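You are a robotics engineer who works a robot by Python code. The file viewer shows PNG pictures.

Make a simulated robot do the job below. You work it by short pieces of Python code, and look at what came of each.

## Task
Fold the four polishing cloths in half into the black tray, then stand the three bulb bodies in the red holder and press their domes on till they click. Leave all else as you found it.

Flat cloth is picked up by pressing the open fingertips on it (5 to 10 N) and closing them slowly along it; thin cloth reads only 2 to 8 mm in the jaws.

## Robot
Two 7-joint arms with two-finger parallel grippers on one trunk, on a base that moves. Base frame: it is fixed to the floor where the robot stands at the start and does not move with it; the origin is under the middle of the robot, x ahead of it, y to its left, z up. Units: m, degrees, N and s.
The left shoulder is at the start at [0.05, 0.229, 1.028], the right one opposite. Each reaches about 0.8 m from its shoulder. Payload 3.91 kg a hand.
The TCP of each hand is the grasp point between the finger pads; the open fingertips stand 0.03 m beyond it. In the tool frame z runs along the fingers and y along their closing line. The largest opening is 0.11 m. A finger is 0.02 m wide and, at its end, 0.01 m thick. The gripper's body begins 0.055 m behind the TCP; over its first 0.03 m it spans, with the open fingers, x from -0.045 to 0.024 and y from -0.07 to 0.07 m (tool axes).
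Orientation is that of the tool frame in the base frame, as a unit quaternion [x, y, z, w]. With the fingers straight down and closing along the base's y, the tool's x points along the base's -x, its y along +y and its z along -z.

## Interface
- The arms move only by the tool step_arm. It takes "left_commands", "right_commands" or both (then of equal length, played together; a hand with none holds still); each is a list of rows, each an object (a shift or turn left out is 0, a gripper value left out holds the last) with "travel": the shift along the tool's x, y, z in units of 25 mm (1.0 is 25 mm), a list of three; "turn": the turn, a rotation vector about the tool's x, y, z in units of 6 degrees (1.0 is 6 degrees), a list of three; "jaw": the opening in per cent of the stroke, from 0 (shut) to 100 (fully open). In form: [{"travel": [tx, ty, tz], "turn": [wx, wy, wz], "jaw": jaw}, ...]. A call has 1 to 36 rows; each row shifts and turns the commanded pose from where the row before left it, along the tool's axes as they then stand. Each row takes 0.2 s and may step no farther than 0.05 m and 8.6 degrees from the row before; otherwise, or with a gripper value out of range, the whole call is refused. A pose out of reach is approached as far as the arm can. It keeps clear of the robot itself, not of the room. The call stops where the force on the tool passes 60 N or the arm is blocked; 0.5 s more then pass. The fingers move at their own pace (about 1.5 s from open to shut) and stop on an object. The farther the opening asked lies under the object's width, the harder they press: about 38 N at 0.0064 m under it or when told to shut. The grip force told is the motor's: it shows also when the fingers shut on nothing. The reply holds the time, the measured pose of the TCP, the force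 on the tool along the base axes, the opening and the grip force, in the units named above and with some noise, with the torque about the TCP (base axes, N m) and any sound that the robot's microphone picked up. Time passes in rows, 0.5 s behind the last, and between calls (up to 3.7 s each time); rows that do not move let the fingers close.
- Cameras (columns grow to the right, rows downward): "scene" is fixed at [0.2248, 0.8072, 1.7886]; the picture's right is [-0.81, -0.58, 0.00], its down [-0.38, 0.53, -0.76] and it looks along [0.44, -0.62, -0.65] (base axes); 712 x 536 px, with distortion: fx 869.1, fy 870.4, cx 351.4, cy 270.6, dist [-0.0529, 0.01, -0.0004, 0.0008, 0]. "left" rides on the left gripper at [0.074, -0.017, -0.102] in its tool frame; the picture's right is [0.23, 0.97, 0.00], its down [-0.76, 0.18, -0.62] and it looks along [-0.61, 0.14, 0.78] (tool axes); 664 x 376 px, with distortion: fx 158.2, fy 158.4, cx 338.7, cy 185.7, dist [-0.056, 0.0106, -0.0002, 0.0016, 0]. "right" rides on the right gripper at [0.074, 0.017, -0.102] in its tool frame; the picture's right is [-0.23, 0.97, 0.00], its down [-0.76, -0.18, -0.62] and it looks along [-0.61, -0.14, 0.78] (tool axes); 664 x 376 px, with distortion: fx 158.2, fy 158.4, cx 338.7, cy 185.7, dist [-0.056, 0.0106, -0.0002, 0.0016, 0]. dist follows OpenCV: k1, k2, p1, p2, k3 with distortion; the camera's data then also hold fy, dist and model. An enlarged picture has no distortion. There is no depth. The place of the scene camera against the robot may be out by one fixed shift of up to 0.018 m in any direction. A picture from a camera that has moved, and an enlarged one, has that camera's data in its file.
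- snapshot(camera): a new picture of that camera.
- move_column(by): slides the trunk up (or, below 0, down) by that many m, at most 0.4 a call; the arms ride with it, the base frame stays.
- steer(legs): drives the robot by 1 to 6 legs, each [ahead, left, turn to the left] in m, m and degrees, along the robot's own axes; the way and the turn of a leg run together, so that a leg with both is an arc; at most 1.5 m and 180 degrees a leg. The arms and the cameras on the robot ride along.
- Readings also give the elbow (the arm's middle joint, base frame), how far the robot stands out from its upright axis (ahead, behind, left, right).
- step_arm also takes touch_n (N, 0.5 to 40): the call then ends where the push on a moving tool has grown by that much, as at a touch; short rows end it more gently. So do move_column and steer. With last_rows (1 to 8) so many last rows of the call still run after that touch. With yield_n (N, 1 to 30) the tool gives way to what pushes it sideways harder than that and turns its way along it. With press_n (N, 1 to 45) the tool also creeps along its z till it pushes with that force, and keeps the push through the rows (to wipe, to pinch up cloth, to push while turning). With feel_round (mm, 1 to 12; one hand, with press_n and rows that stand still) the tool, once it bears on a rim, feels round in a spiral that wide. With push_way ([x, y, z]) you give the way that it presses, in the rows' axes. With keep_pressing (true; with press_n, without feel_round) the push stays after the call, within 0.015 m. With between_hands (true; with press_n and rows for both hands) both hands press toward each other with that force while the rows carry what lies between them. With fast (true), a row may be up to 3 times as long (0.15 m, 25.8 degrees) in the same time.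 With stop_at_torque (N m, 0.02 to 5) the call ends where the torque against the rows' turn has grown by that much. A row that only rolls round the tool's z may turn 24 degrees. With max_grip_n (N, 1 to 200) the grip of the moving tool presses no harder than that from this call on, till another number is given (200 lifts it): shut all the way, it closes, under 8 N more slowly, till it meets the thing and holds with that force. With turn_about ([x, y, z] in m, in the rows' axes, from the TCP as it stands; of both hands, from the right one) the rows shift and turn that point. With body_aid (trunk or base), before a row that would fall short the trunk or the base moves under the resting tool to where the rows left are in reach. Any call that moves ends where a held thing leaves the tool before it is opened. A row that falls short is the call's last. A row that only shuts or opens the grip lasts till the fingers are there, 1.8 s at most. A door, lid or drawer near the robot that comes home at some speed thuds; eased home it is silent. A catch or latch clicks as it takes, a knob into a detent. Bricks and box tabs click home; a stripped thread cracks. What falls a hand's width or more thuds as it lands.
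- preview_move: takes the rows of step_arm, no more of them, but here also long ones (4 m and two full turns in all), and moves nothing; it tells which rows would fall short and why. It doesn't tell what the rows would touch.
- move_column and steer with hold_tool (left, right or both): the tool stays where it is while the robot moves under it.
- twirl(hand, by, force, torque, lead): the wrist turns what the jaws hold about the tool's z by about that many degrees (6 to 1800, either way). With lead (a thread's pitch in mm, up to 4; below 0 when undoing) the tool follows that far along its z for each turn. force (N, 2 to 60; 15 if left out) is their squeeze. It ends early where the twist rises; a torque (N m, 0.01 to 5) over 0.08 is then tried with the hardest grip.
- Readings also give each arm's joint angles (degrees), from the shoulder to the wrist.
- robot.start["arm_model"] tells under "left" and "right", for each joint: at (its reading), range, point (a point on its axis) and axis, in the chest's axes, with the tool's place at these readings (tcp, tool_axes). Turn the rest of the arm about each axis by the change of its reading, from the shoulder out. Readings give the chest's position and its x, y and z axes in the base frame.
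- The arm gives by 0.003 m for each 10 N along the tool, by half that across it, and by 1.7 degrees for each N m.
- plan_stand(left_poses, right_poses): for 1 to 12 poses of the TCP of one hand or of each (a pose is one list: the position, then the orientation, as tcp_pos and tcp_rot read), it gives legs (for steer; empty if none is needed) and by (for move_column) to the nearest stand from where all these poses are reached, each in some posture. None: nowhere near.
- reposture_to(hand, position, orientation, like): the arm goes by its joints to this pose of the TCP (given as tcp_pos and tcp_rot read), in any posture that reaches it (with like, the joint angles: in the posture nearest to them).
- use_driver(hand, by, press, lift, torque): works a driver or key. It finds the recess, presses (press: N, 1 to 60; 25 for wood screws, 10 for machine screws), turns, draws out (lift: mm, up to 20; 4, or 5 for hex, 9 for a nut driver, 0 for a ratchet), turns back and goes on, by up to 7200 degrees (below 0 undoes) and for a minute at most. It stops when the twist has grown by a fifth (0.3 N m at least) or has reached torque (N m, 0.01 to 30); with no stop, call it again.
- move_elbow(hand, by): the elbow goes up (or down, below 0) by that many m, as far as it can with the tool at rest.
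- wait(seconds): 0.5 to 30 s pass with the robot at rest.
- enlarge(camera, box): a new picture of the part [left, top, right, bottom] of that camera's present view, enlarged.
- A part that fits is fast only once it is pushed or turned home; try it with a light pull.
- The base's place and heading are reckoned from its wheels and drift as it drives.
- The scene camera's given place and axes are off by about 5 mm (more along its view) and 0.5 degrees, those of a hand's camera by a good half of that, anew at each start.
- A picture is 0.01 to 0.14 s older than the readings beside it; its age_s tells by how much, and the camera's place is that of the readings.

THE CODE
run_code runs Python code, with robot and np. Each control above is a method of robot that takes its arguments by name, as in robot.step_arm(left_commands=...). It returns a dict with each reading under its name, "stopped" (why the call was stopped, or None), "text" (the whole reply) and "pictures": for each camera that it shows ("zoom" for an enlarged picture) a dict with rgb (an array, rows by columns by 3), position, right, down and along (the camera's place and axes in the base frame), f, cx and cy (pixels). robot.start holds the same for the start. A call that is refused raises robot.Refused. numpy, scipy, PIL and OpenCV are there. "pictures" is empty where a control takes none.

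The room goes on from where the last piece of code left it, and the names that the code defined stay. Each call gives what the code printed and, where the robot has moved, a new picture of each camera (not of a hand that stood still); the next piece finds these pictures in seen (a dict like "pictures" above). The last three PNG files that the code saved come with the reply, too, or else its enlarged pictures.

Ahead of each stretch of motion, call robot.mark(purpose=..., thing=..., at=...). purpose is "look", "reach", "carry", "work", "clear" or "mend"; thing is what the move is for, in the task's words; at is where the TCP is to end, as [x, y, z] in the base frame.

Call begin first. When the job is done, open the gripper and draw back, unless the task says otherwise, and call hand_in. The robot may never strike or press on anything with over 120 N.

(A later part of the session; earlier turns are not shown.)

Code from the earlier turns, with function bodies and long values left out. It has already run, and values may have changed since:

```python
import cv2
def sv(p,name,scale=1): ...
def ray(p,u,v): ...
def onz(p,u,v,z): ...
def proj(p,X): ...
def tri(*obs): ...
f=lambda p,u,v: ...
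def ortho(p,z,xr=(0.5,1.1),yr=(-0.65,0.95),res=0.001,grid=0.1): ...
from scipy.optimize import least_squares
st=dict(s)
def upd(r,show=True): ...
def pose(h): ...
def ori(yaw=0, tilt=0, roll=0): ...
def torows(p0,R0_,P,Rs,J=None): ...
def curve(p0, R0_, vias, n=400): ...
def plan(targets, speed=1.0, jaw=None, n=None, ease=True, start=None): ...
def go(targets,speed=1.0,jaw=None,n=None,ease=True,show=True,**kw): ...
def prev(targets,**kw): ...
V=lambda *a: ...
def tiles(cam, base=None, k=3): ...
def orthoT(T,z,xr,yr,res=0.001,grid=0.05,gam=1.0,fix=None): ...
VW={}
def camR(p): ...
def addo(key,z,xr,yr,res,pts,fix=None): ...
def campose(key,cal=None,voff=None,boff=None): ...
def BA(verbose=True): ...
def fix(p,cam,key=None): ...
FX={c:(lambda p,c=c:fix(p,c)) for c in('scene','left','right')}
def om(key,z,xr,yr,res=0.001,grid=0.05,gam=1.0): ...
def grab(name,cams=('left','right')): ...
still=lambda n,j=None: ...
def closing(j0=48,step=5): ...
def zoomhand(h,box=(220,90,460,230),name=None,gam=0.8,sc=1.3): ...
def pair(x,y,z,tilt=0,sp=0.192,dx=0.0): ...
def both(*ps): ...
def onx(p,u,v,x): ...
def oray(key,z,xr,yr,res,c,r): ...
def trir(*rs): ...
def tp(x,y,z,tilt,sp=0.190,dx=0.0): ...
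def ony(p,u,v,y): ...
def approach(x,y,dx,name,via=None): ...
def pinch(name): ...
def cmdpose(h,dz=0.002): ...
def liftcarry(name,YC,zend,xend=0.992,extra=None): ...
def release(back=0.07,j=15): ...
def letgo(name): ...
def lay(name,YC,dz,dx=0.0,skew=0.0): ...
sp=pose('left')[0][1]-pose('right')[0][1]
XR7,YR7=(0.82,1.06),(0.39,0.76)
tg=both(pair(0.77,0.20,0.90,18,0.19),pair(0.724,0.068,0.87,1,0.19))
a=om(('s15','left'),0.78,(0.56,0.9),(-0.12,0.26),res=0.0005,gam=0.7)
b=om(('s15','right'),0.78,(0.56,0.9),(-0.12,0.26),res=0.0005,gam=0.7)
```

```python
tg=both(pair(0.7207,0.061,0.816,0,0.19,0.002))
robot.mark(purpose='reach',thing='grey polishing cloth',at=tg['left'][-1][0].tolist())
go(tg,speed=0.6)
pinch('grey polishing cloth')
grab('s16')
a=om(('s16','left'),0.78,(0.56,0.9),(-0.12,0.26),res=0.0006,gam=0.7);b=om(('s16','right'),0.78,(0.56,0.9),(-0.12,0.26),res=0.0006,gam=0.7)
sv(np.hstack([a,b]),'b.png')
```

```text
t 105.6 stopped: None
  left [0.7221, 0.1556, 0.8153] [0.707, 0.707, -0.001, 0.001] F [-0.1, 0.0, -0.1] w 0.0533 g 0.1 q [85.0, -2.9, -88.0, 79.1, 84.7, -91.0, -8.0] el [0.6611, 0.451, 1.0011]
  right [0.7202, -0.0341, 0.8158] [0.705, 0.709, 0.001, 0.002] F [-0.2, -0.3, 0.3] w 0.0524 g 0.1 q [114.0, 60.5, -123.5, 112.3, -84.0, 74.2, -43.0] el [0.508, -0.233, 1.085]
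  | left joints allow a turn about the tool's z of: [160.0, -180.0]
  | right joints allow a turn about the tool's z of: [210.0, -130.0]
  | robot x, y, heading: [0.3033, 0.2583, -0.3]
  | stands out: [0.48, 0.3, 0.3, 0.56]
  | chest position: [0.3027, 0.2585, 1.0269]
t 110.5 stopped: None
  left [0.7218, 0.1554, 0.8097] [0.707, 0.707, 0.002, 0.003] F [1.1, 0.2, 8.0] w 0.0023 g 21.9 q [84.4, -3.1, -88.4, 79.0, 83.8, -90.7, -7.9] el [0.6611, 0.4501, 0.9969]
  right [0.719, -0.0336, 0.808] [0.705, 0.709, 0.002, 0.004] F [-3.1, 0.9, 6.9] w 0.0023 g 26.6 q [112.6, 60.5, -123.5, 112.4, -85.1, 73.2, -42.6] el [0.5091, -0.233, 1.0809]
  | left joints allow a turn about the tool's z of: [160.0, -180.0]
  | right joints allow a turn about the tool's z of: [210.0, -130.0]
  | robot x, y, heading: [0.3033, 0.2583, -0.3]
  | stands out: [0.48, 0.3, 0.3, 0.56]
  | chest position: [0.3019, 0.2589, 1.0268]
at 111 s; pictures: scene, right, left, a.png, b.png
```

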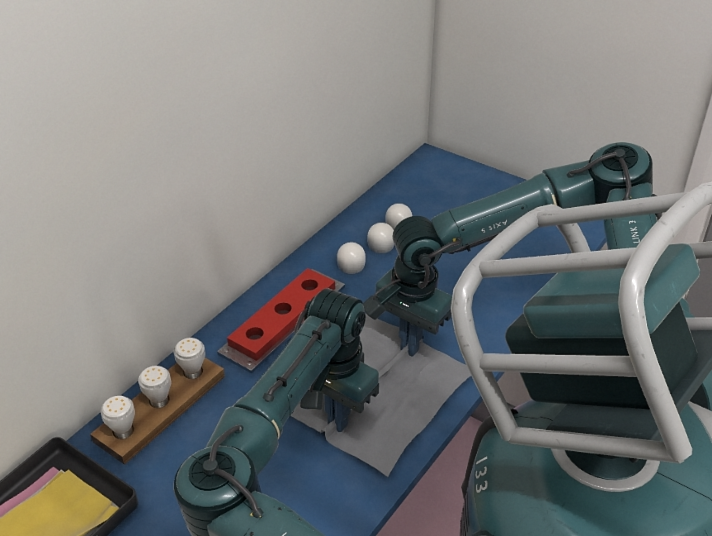

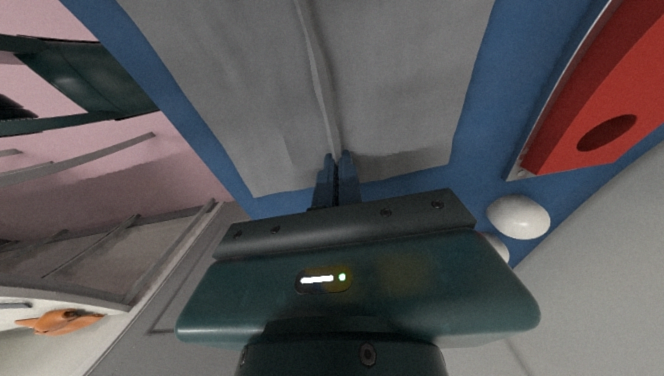

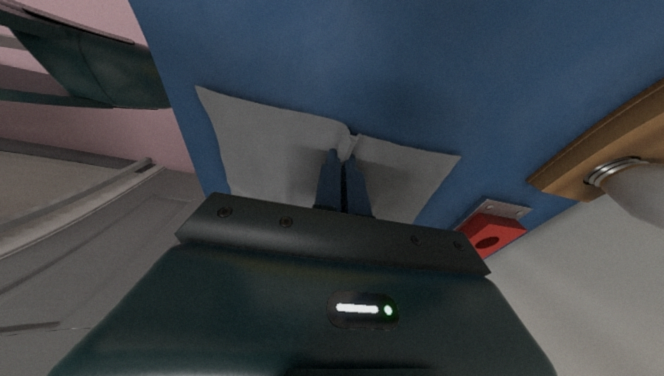

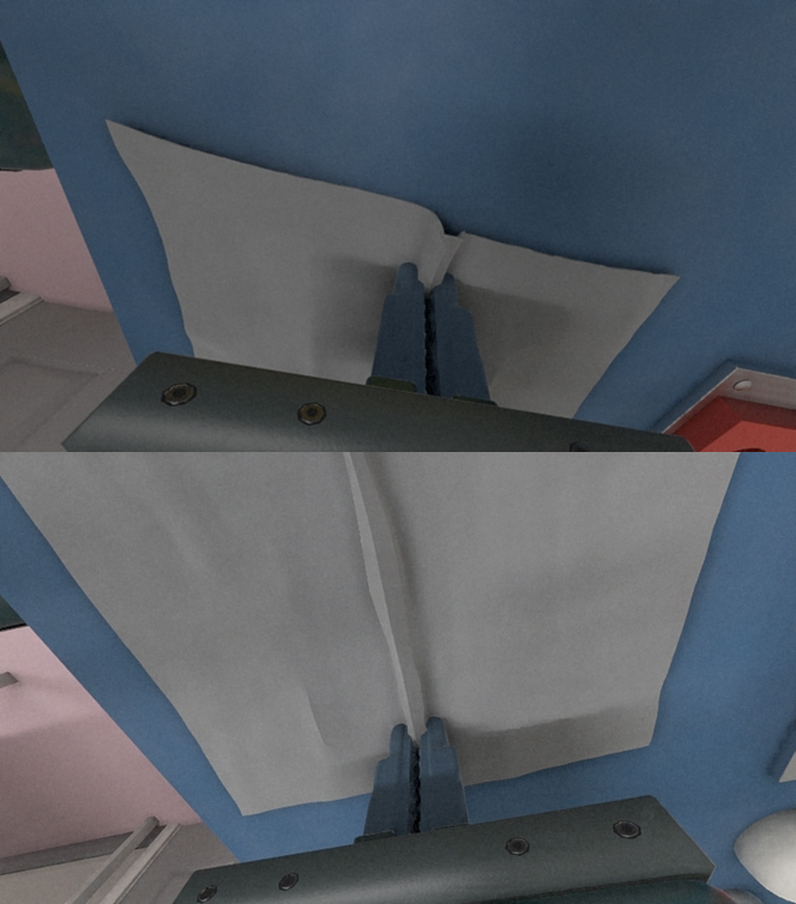

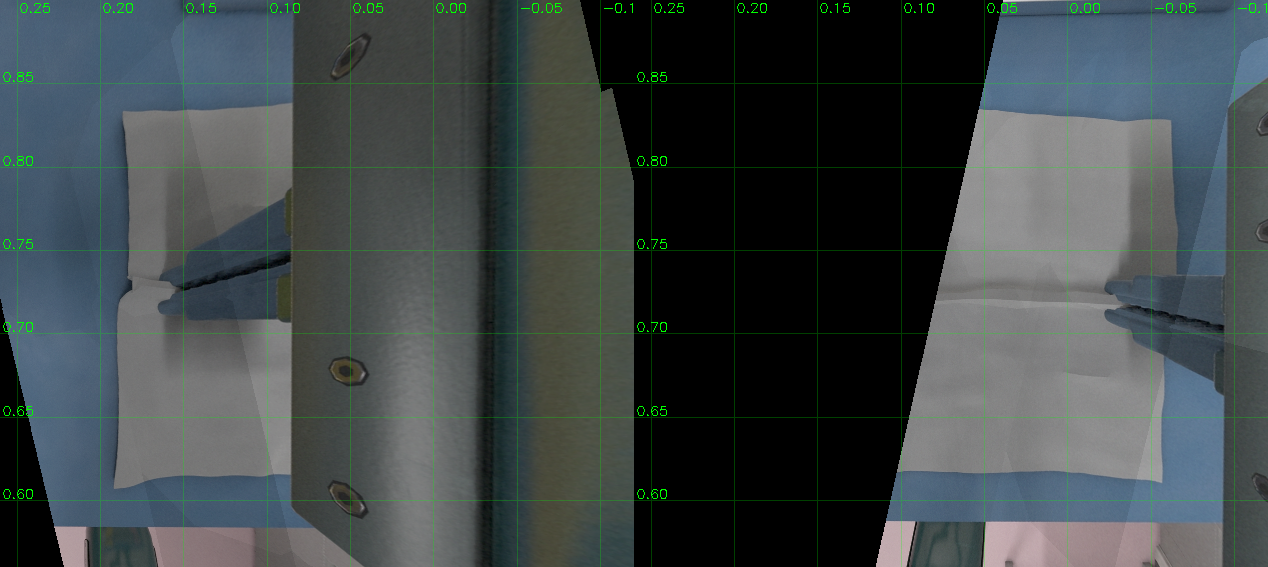

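```python
pl,pr=pose('left')[0],pose('right')[0];sp=pl[1]-pr[1]
tg=both(pair(0.7205,0.061,0.865,0,sp,0.002),pair(0.722,0.065,0.935,0,sp,0.001),pair(0.735,0.14,0.972,2,sp),pair(0.77,0.27,0.976,10,sp))
robot.mark(purpose='carry',thing='grey polishing cloth',at=[0.98,0.667,0.94])
c=plan(tg,speed=0.58,start={h:cmdpose(h) for h in tg});r=upd(robot.step_arm(**c))
if r['stopped'] is None and min(st['left_width'],st['right_width'])>0.0015:
    r=upd(robot.steer(legs=[[0,0.22,0]]));STAND=4
    grab('s17')
    XR8,YR8=(0.82,1.08),(0.15,0.76)
    a=om(('s17','left'),0.805,XR8,YR8,res=0.0005,gam=0.6);b=om(('s17','right'),0.805,XR8,YR8,res=0.0005,gam=0.6)
    sv(np.vstack([a,b]),'a.png')
```

```text
t 114.7 stopped: None
  left [0.7718, 0.3641, 0.9746] [0.706, 0.704, 0.058, 0.054] F [-0.2, 0.2, -0.1] w 0.0023 g 21.2 q [102.8, 31.1, -81.8, 98.3, 94.5, -99.9, -22.1] el [0.6221, 0.6298, 1.0909]
  right [0.772, 0.1751, 0.9748] [0.704, 0.705, 0.062, 0.06] F [-0.1, 0.0, -0.1] w 0.0023 g 26.0 q [123.4, 25.6, -108.3, 96.7, -69.6, 80.3, -24.3] el [0.595, -0.0889, 1.18]
  | left joints allow a turn about the tool's z of: [150.0, -190.0]
  | right joints allow a turn about the tool's z of: [220.0, -150.0]
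  | robot x, y, heading: [0.3034, 0.2583, -0.3]
  | stands out: [0.52, 0.3, 0.44, 0.41]
  | chest position: [0.3027, 0.2584, 1.0274]
t 117.2 stopped: None
  left [0.7723, 0.5859, 0.9744] [0.705, 0.705, 0.057, 0.058] F [-0.2, -0.1, -0.2] w 0.0023 g 20.7 q [102.7, 31.5, -81.6, 98.7, 94.4, -99.5, -22.0] el [0.6219, 0.852, 1.09]
  right [0.773, 0.3959, 0.9751] [0.703, 0.706, 0.062, 0.06] F [-0.2, 0.4, 0.2] w 0.0023 g 26.2 q [123.4, 25.7, -108.3, 96.8, -69.6, 80.3, -24.3] el [0.5959, 0.1321, 1.1799]
  | robot x, y, heading: [0.3032, 0.4729, -0.1]
  | stands out: [0.52, 0.3, 0.44, 0.41]
  | chest position: [0.3035, 0.4791, 1.0272]
at 117 s; pictures: scene, right, left, a.png
```

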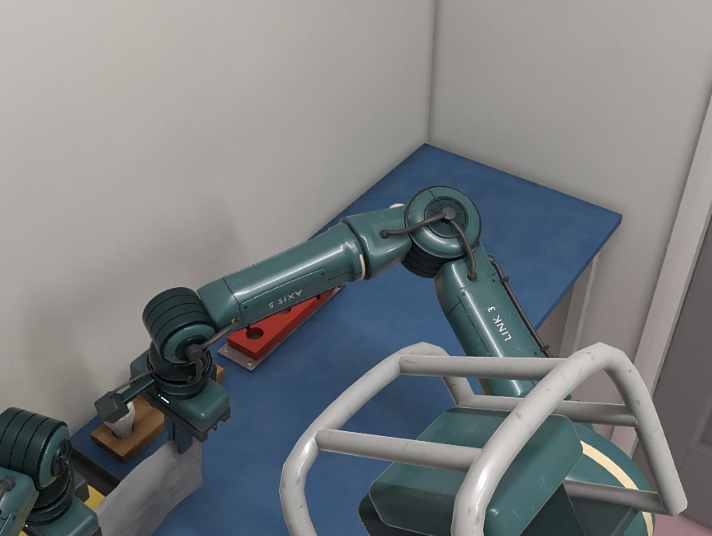

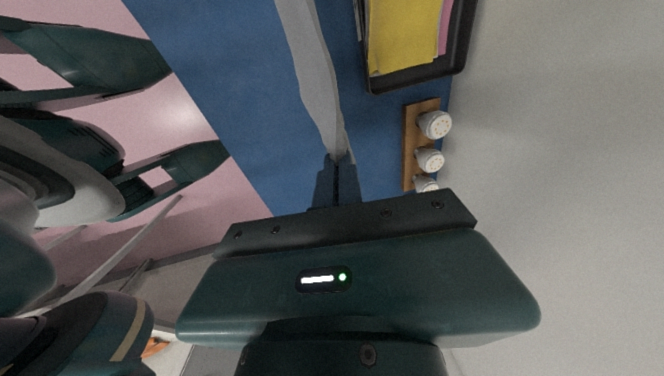

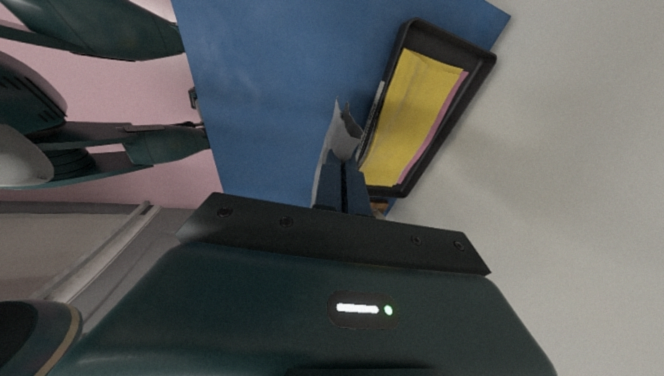

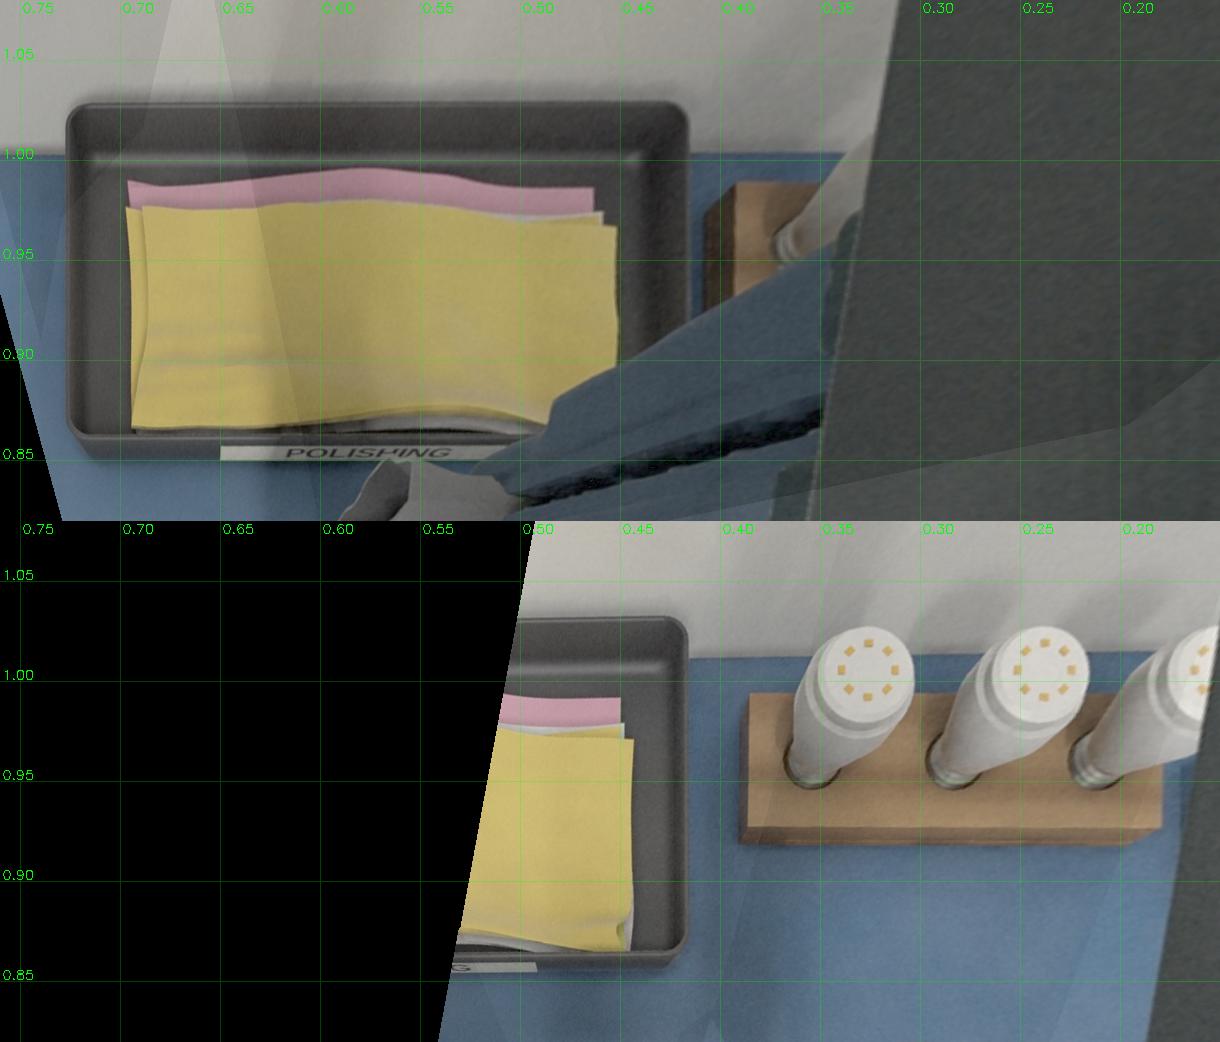

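```python
sp=0.189;YC=0.571
tg=both(tp(0.90,YC-0.01,0.947,27,sp),tp(1.000,YC,0.916,37,sp))
robot.mark(purpose='carry',thing='grey polishing cloth',at=tg['left'][-1][0].tolist())
r=go(tg,speed=0.58)
assert r['stopped'] is None
sv(np.vstack([zoomhand('left',(220,40,420,170),gam=0.6),zoomhand('right',(180,0,460,200),gam=0.6)]),'c.png',1)
L=[(0.998,0.900,37),(0.981,0.887,37),(0.953,0.863,38),(0.922,0.837,40),(0.893,0.821,42)]
tg=both(*[tp(x,YC,z,t,sp) for x,z,t in L])
robot.mark(purpose='work',thing='grey polishing cloth',at=tg['left'][-1][0].tolist())
go(tg,speed=0.33)
sv(np.vstack([zoomhand('left',(300,100,420,170),gam=0.6),zoomhand('right',(280,70,410,190),gam=0.6)]),'a.png',1.2)
z=robot.enlarge(camera='scene',box=[0,430,145,535])['pictures']['zoom'];sv(z,'b.png',1)
```

```text
t 120.2 stopped: None
  left [0.9821, 0.6653, 0.9399] [0.669, 0.672, 0.224, 0.225] F [-0.2, 0.4, -0.2] w 0.0023 g 21.5 q [94.6, 30.3, -85.5, 71.2, 66.6, -70.1, -45.8] el [0.6309, 0.8461, 1.0508]
  right [0.9817, 0.477, 0.9394] [0.671, 0.671, 0.224, 0.222] F [-0.2, 0.3, -0.1] w 0.0023 g 26.4 q [107.9, -0.4, -113.3, 51.9, -91.6, 60.3, -33.5] el [0.6502, 0.2699, 1.1141]
  | left joints allow a turn about the tool's z of: [130.0, -270.0]
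  | right joints allow a turn about the tool's z of: [200.0, -130.0]
  | robot x, y, heading: [0.3032, 0.4726, -0.1]
  | stands out: [0.7, 0.3, 0.44, 0.3]
  | chest position: [0.3035, 0.4787, 1.0267]
t 123.6 stopped: None
  left [0.8732, 0.6657, 0.8435] [0.662, 0.659, 0.253, 0.251] F [-0.3, -1.7, 0.3] w 0.0023 g 21.5 q [85.0, 46.2, -91.3, 106.6, 46.4, -68.1, -20.4] el [0.5829, 0.9171, 1.0059]
  right [0.8733, 0.4762, 0.844] [0.66, 0.66, 0.253, 0.254] F [0.0, 2.2, 0.0] w 0.0023 g 26.3 q [111.6, 6.0, -124.8, 91.1, -115.6, 56.1, 9.4] el [0.6462, 0.2332, 1.1301]
  | left joints allow a turn about the tool's z of: [180.0, -270.0]
  | right joints allow a turn about the tool's z of: [200.0, -190.0]
  | robot x, y, heading: [0.3032, 0.4726, -0.1]
  | stands out: [0.6, 0.3, 0.5, 0.31]
  | chest position: [0.3036, 0.4786, 1.0266]
at 124 s; pictures: scene, right, left, c.png, a.png, b.png
```

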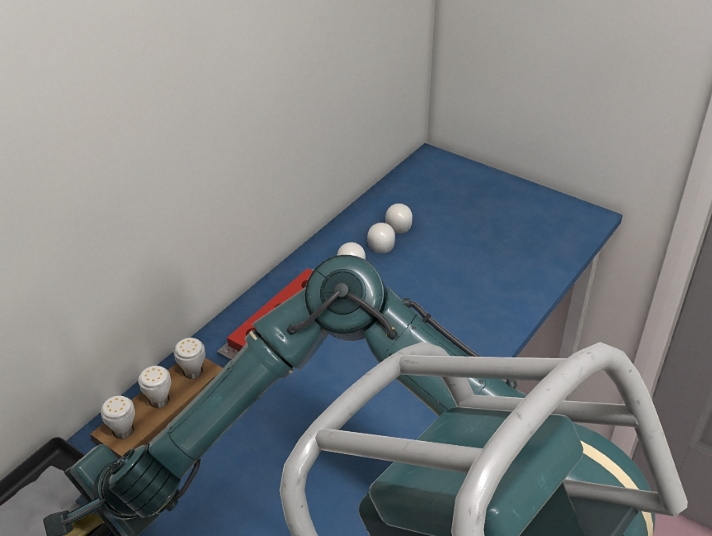

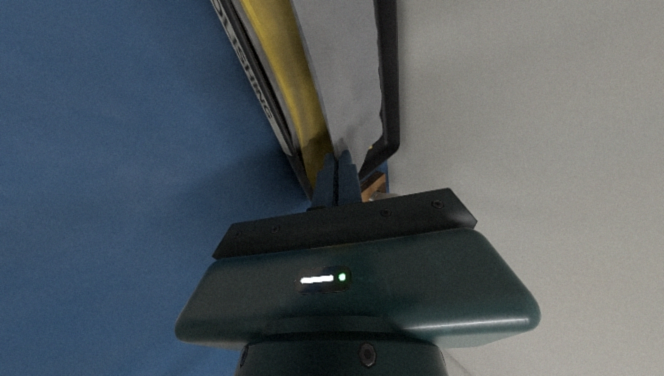

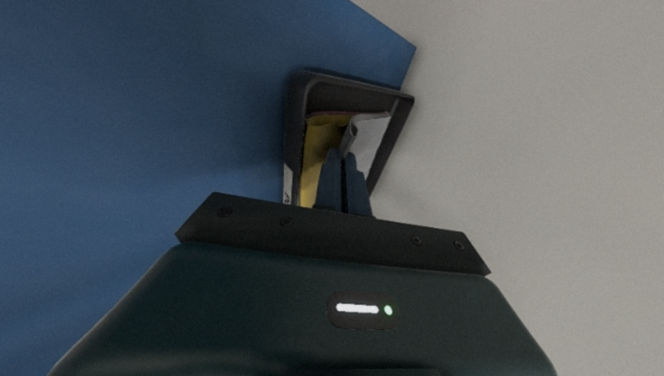

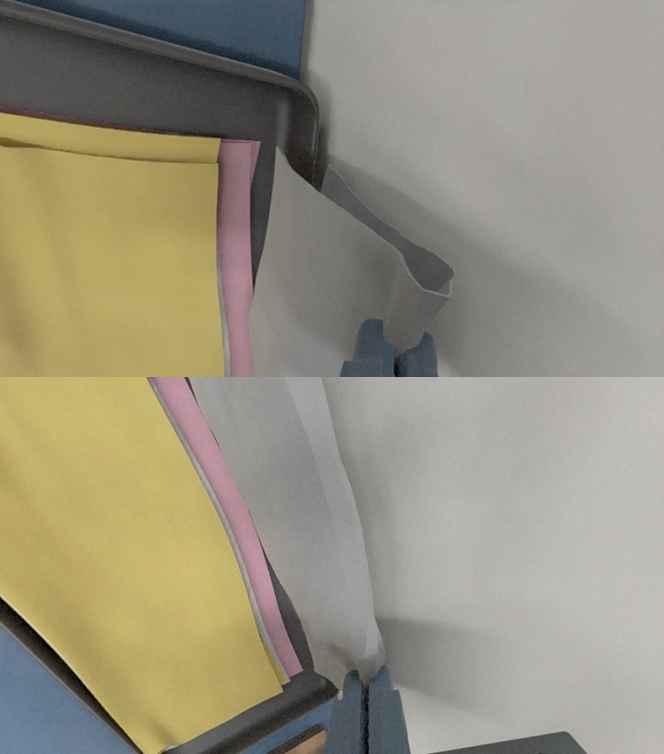

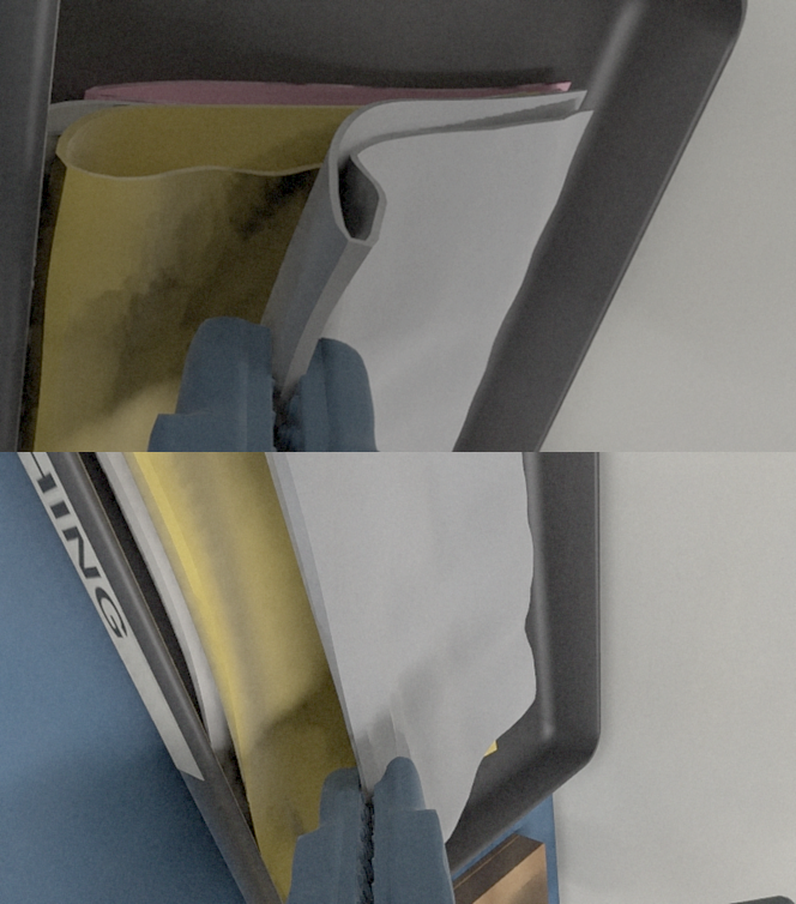

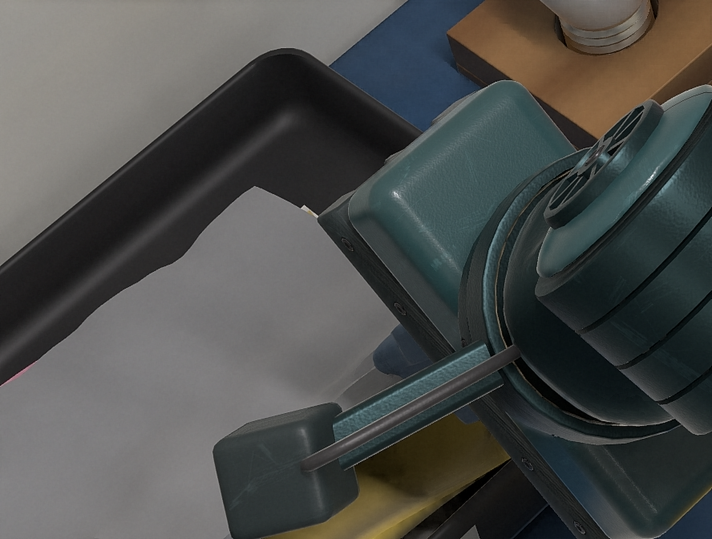

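```python
sv(zoomhand('right',(345,80,405,170),gam=0.6),'a.png',1.5)
z=robot.enlarge(camera='scene',box=[0,450,100,530])['pictures']['zoom'];sv((255*(z['rgb']/255.)**0.7).astype(np.uint8),'b.png',1.4)
sv(zoomhand('left',(340,100,420,200),gam=0.6),'c.png',1.5)
```

```text
at 129 s; pictures: a.png, b.png, c.png
```

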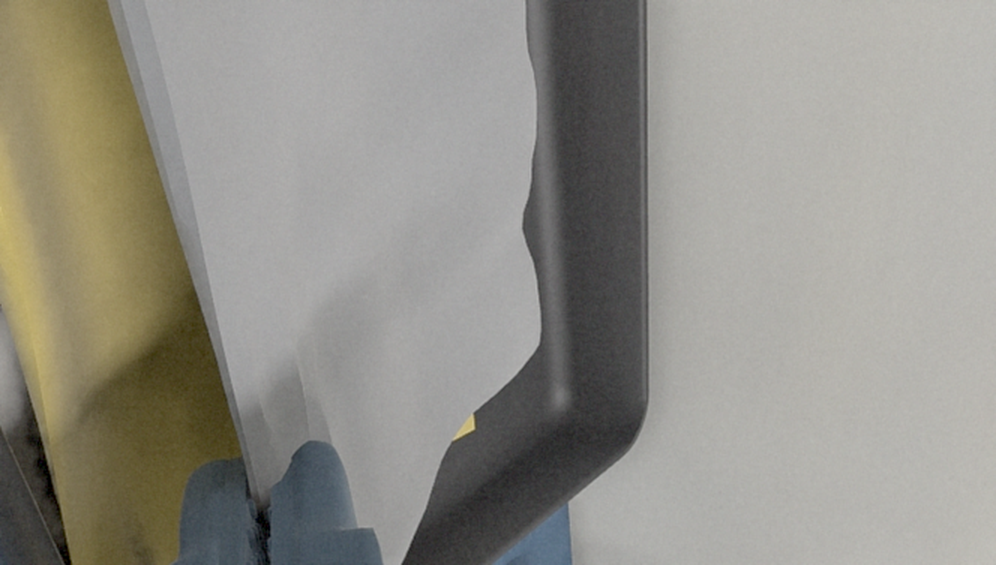

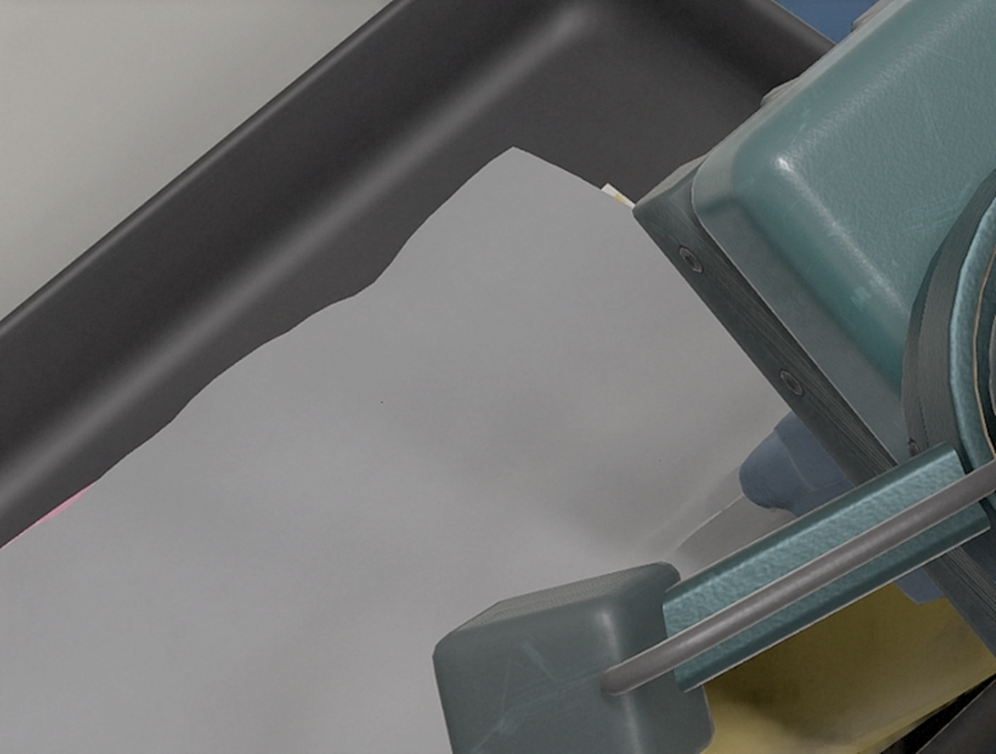

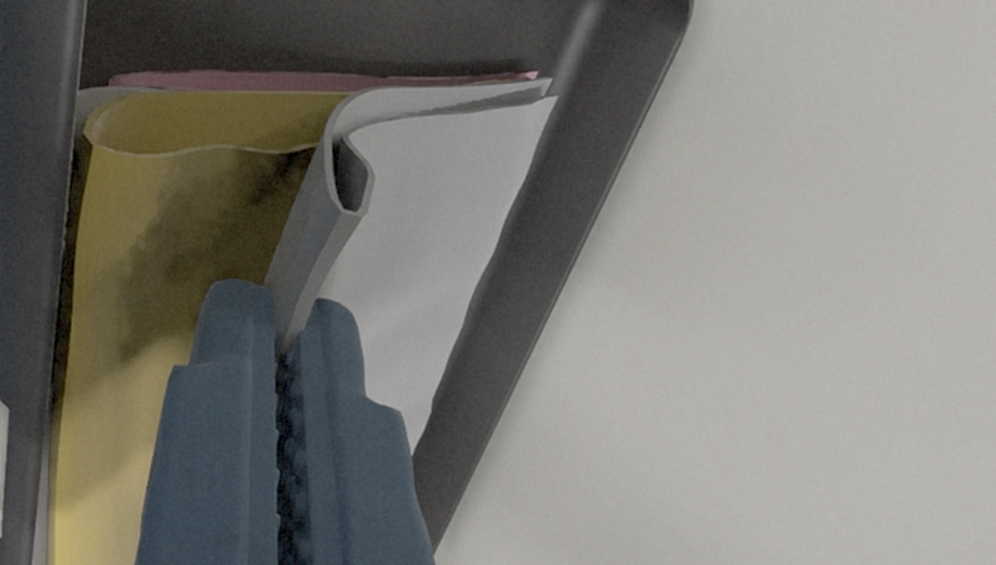

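```python
letgo('grey polishing cloth')
grab('s18')
a=om(('s18','left'),0.80,XR7,YR7,res=0.0005,gam=0.7);b=om(('s18','right'),0.80,XR7,YR7,res=0.0005,gam=0.7)
sv(np.hstack([a,b]),'c.png')
```

```text
t 131.2 stopped: None
  left [0.8319, 0.6658, 0.9012] [0.662, 0.659, 0.253, 0.251] F [-0.3, -0.4, 0.0] w 0.0164 g 0.1 q [91.9, 50.3, -89.2, 116.8, 53.0, -75.8, -19.1] el [0.5681, 0.9331, 1.0341]
  right [0.8326, 0.476, 0.901] [0.661, 0.66, 0.253, 0.254] F [-0.3, 0.4, 0.0] w 0.0164 g 0.2 q [120.3, 8.9, -121.1, 101.0, -109.9, 61.0, 10.5] el [0.625, 0.2181, 1.174]
  | left joints allow a turn about the tool's z of: [170.0, -270.0]
  | right joints allow a turn about the tool's z of: [200.0, -190.0]
  | robot x, y, heading: [0.3032, 0.4726, -0.1]
  | stands out: [0.56, 0.3, 0.52, 0.32]
  | chest position: [0.3036, 0.4786, 1.0267]
at 131 s; pictures: scene, right, left, a.png, b.png, c.png
```

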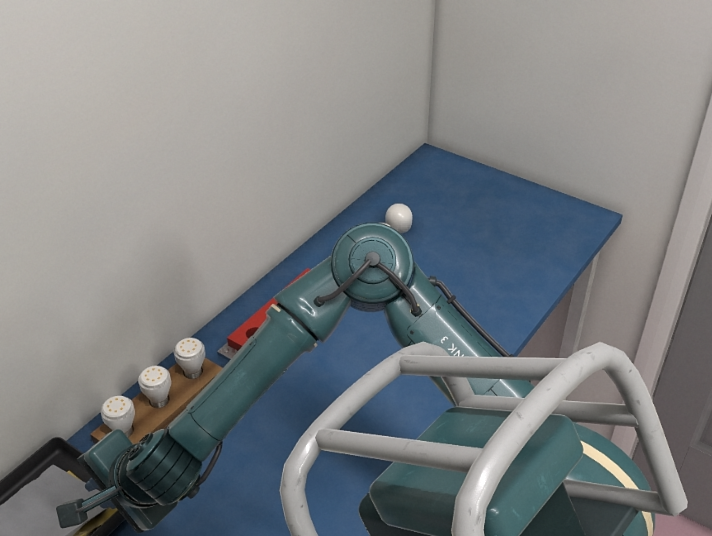

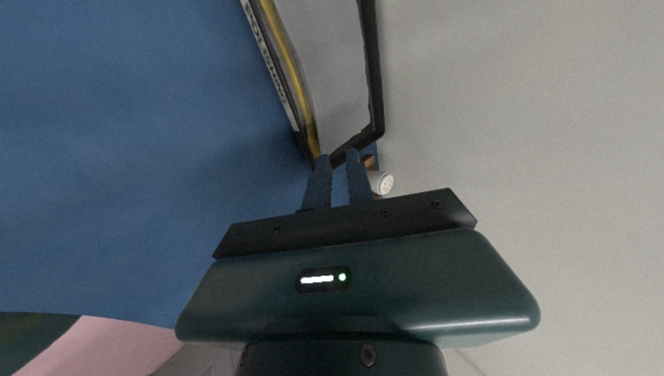

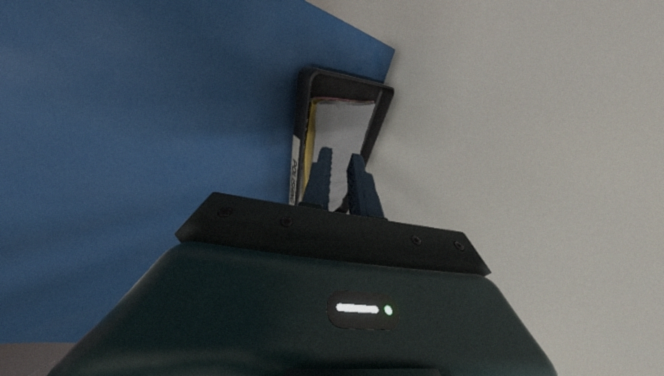

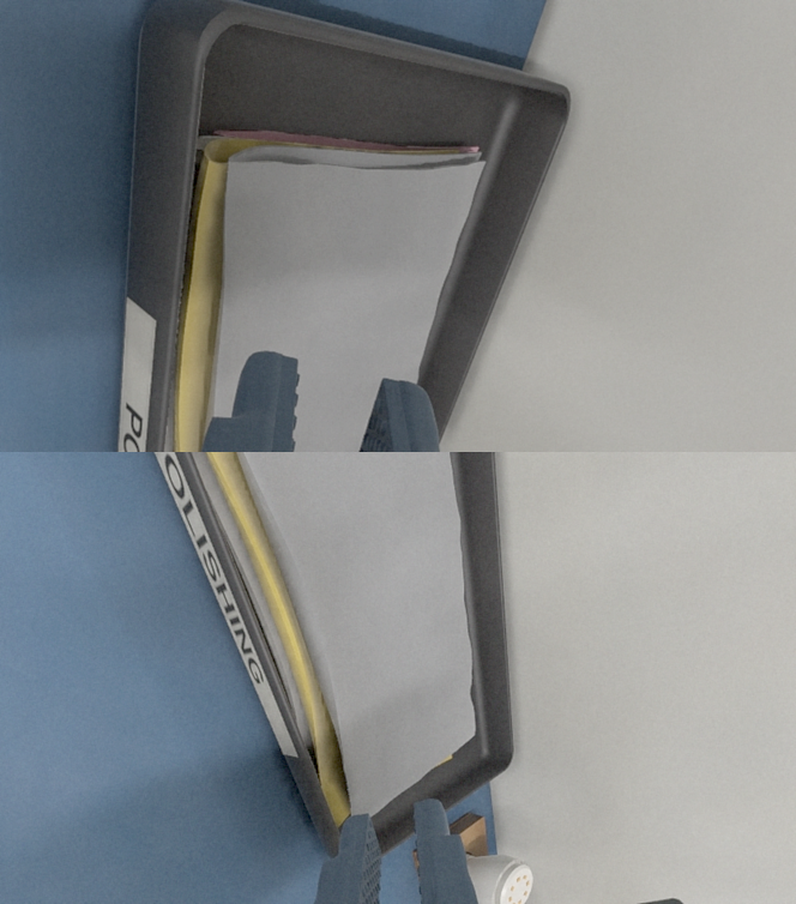

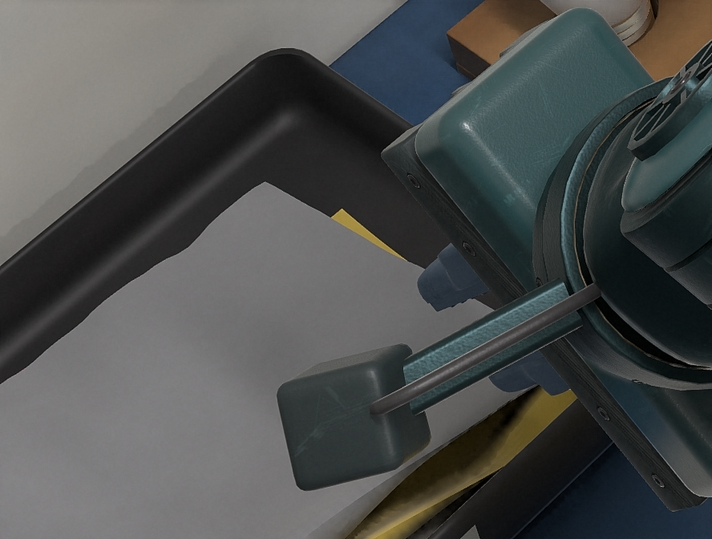

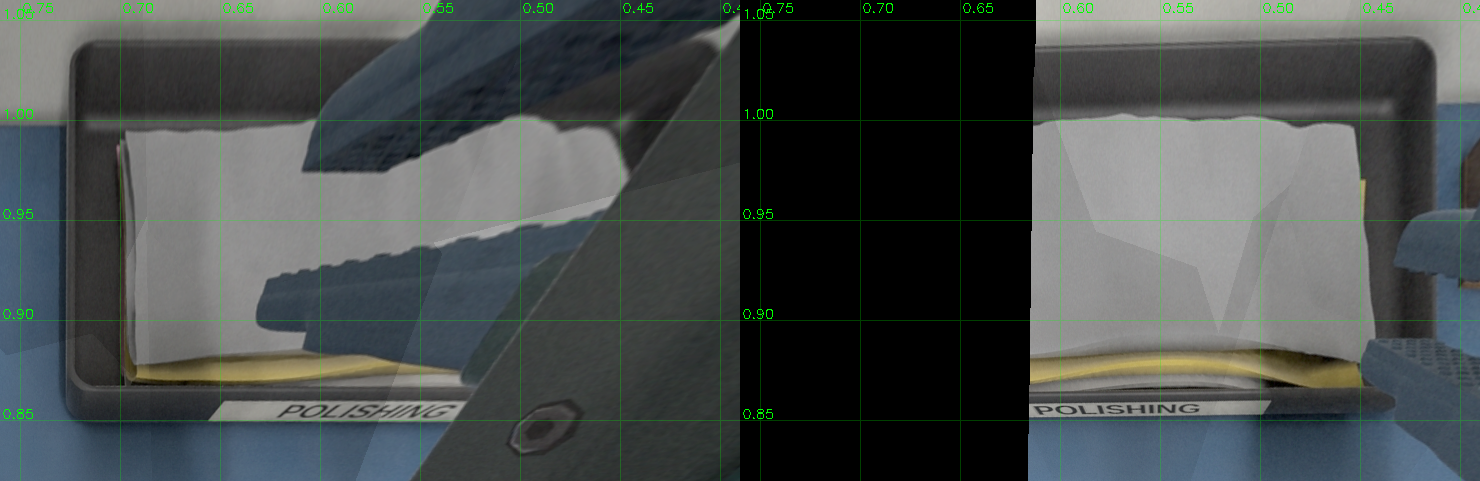

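```python
def ledc(key,c,z,half=0.03,res=0.0002,ret=False,T=None):
    xr=(c[0]-half,c[0]+half);yr=(c[1]-half,c[1]+half)
    im=orthoT(T or VW[key]['T'],z,xr,yr,res,0,1.0,fix=FX[key[1]]).astype(float)
    g=cv2.GaussianBlur(im,(0,0),1.0);m=(g[...,0]-g[...,2])/(g.sum(2)/3+1)
    mask=((m>0.33)&(g[...,0]>90)).astype(np.uint8);n,lab,stt,cen=cv2.connectedComponentsWithStats(mask)
    P=np.array([(xr[1]-cen[i][1]*res,yr[1]-cen[i][0]*res) for i in range(1,n) if 40<stt[i,4]<900]).reshape(-1,2)
    if len(P)>=5:
        d=np.linalg.norm(P-np.median(P,0),axis=1);P=P[d<0.021]
    if len(P)<5: return None
    f=least_squares(lambda x:np.linalg.norm(P-x[:2],axis=1)-x[2],[*P.mean(0),0.011],loss='soft_l1',f_scale=0.0005)
    return f.x,len(P)
BOD=[V(0.96,0.357),V(0.96,0.283),V(0.96,0.208)]
for i,c in enumerate(BOD):
    rs=[]
    for key in [('s0','scene'),('s1','left'),('s1','right'),('s4','left'),('s4','right'),('s17','right'),('s15','left')]:
        o=ledc(key,c,0.853)
        if o is None: continue
        p=FX[key[1]](VW[key]['full']);d=V(*o[0][:2],0.853)-p['position'];rs.append((p['position'],d/np.linalg.norm(d)));print(i,key,o)
    print(trir(*rs))
ims=[]
for key in [('s0','scene'),('s1','left'),('s2','left'),('s4','right'),('s15','right')]:
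    ims.append(om(key,0.808,(0.89,0.99),(-0.11,0.16),res=0.0004,grid=0.02,gam=0.7))
sv(np.vstack([np.hstack(ims[:2]),np.hstack(ims[2:4]),np.hstack([ims[4],ims[4]*0])]),'a.png')
```

```text
0 ('s0', 'scene') (array([0.963, 0.357, 0.011]), 8)
0 ('s1', 'left') (array([0.9603, 0.3564, 0.011 ]), 7)
0 ('s4', 'left') (array([0.9603, 0.3548, 0.0109]), 8)
0 ('s17', 'right') (array([0.9654, 0.3511, 0.0111]), 8)
(array([0.9609, 0.3554, 0.8546]), [0.0025, 0.0016, 0.0016, 0.0035])
1 ('s0', 'scene') (array([0.9617, 0.285 , 0.011 ]), 8)
1 ('s1', 'left') (array([0.9591, 0.2845, 0.011 ]), 8)
1 ('s1', 'right') (array([0.9569, 0.2791, 0.0109]), 8)
1 ('s4', 'left') (array([0.9594, 0.2832, 0.011 ]), 8)
1 ('s4', 'right') (array([0.9593, 0.2816, 0.011 ]), 5)
1 ('s17', 'right') (array([0.9654, 0.2781, 0.0112]), 8)
(array([0.9606, 0.2828, 0.8529]), [0.0025, 0.0022, 0.0023, 0.0007, 0.0015, 0.0044])
2 ('s0', 'scene') (array([0.9605, 0.2131, 0.011 ]), 8)
2 ('s1', 'left') (array([0.958 , 0.2128, 0.011 ]), 8)
2 ('s1', 'right') (array([0.956 , 0.2078, 0.0109]), 8)
2 ('s4', 'right') (array([0.9593, 0.2098, 0.011 ]), 8)
2 ('s15', 'left') (array([0.9579, 0.2116, 0.0109]), 8)
(array([0.9601, 0.2116, 0.8516]), [0.0015, 0.0018, 0.0015, 0.0021, 0.0004])
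at 131 s; pictures: a.png
```

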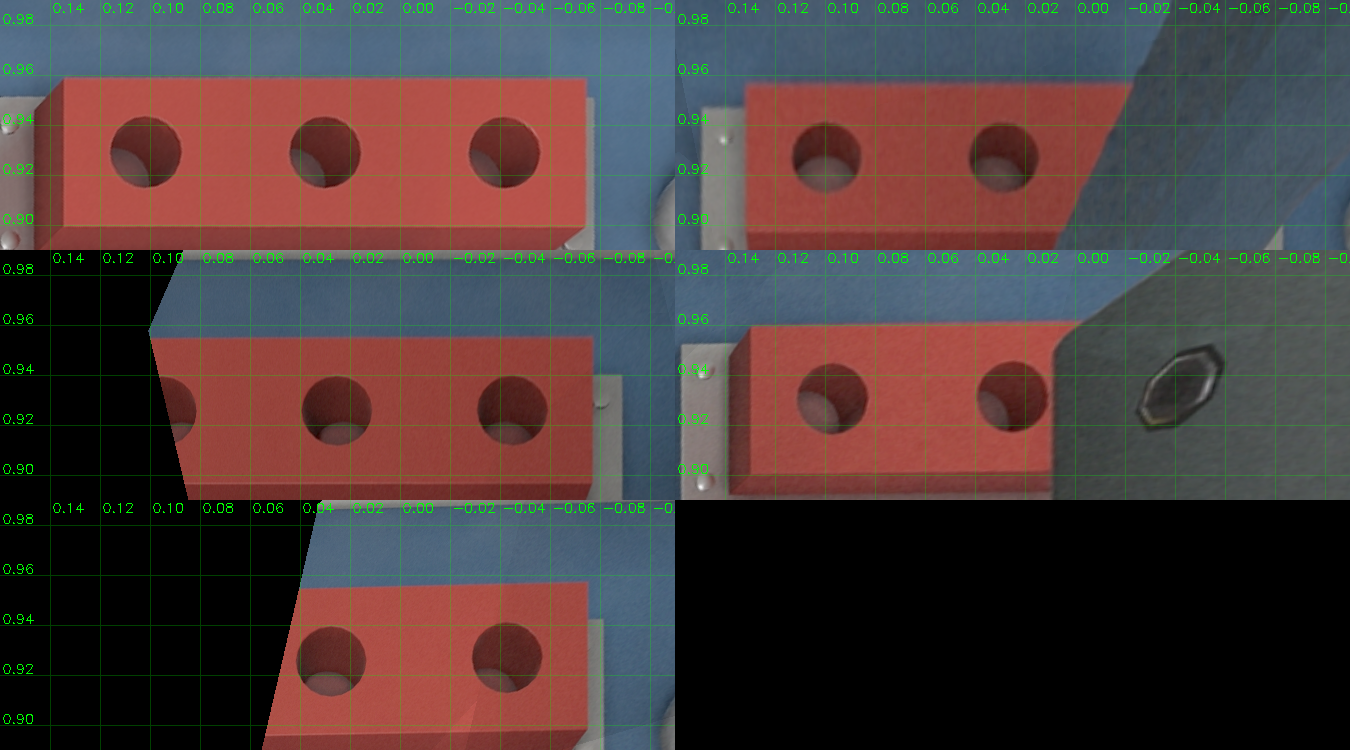

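```python
def sample(T,P,shape,fx):
    out=np.zeros(shape+(3,),np.uint8);best=np.zeros(shape)
    for p in T:
        p=fx(p);uv=proj(p,P).astype(np.float32);zz=(P-p['position'])@np.array(p['along']);H,W=p['rgb'].shape[:2]
        m=np.minimum(np.minimum(uv[:,0],W-1-uv[:,0]),np.minimum(uv[:,1],H-1-uv[:,1]));m[zz<0.005]=-1;uv[m<0]=-5
        im=cv2.remap(p['rgb'],uv[:,0].reshape(shape),uv[:,1].reshape(shape),cv2.INTER_CUBIC)
        m=m.reshape(shape).copy();m[im.max(2)==0]=-1;sel=m>best;out[sel]=im[sel];best[sel]=m[sel]
    return out
def side(key,c,zr=(0.765,0.885),half=0.04,res=0.0002,T=None,gam=0.8,prof=None):
    T=T or VW[key]['T'];fx=FX[key[1]];o=fx(T[0])['position'];d=V(c[0]-o[0],c[1]-o[1],0);D=np.linalg.norm(d);d/=D;u=V(d[1],-d[0],0)
    us=np.arange(-half,half,res);zs=np.arange(zr[1],zr[0],-res);U,Zz=np.meshgrid(us,zs)
    P=V(c[0],c[1],0)+U.reshape(-1,1)*u+Zz.reshape(-1,1)*V(0,0,1)
    im=np.ascontiguousarray((255*(sample(T,P,U.shape,fx)/255.)**gam).astype(np.uint8));ov=im.copy()
    for z in np.arange(np.ceil(zr[0]*100)/100,zr[1],0.01):
        r=int(round((zr[1]-z)/res));cv2.line(ov,(0,r),(im.shape[1],r),(0,255,0),1)
        for I in(im,ov):cv2.putText(I,'%.2f'%z,(2,r-2),0,0.4,(0,255,0))
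    for x in np.arange(-0.03,0.031,0.01):
        cc=int(round((x+half)/res));cv2.line(ov,(cc,0),(cc,im.shape[0]),(0,255,0),1)
    im=cv2.addWeighted(im,0.75,ov,0.25,0)
    if prof is not None:
        for rr,z in prof:
            a=np.linspace(0,2*np.pi,90);Q=np.stack([c[0]+rr*np.cos(a),c[1]+rr*np.sin(a),z+0*a],1)
            t=D/((Q-o)@d);W=o+(Q-o)*t[:,None];uu=(W-V(c[0],c[1],0))@u
            for x,y in zip((uu+half)/res,(zr[1]-W[:,2])/res): cv2.circle(im,(int(round(x)),int(round(y))),0,(255,0,0),-1)
    print(key,'elev',round(np.degrees(np.arctan2(o[2]-0.83,D)),1),'dist',round(D,3))
    return im
sv(np.hstack([side(('s7','right'),(0.9605,0.354)),side(('s15','left'),(0.958,0.2116)),side(('s9','left'),(0.9595,0.355)),side(('s0','scene'),(0.963,0.357))]),'a.png')
sv(np.hstack([side(('s3','right'),(0.913,-0.30)),side(('s3','left'),(0.917,-0.152)),side(('s16','right'),(0.917,-0.152)),side(('s0','scene'),(0.92,-0.15))]),'b.png')
```

```text
('s7', 'right') elev 15.7 dist 0.33
('s15', 'left') elev 28.8 dist 0.253
('s9', 'left') elev 16.1 dist 0.293
('s0', 'scene') elev 47.6 dist 0.867
('s3', 'right') elev 24.4 dist 0.189
('s3', 'left') elev 18.4 dist 0.235
('s16', 'right') elev 17.9 dist 0.268
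('s0', 'scene') elev 38.6 dist 1.188
at 131 s; pictures: a.png, b.png
```

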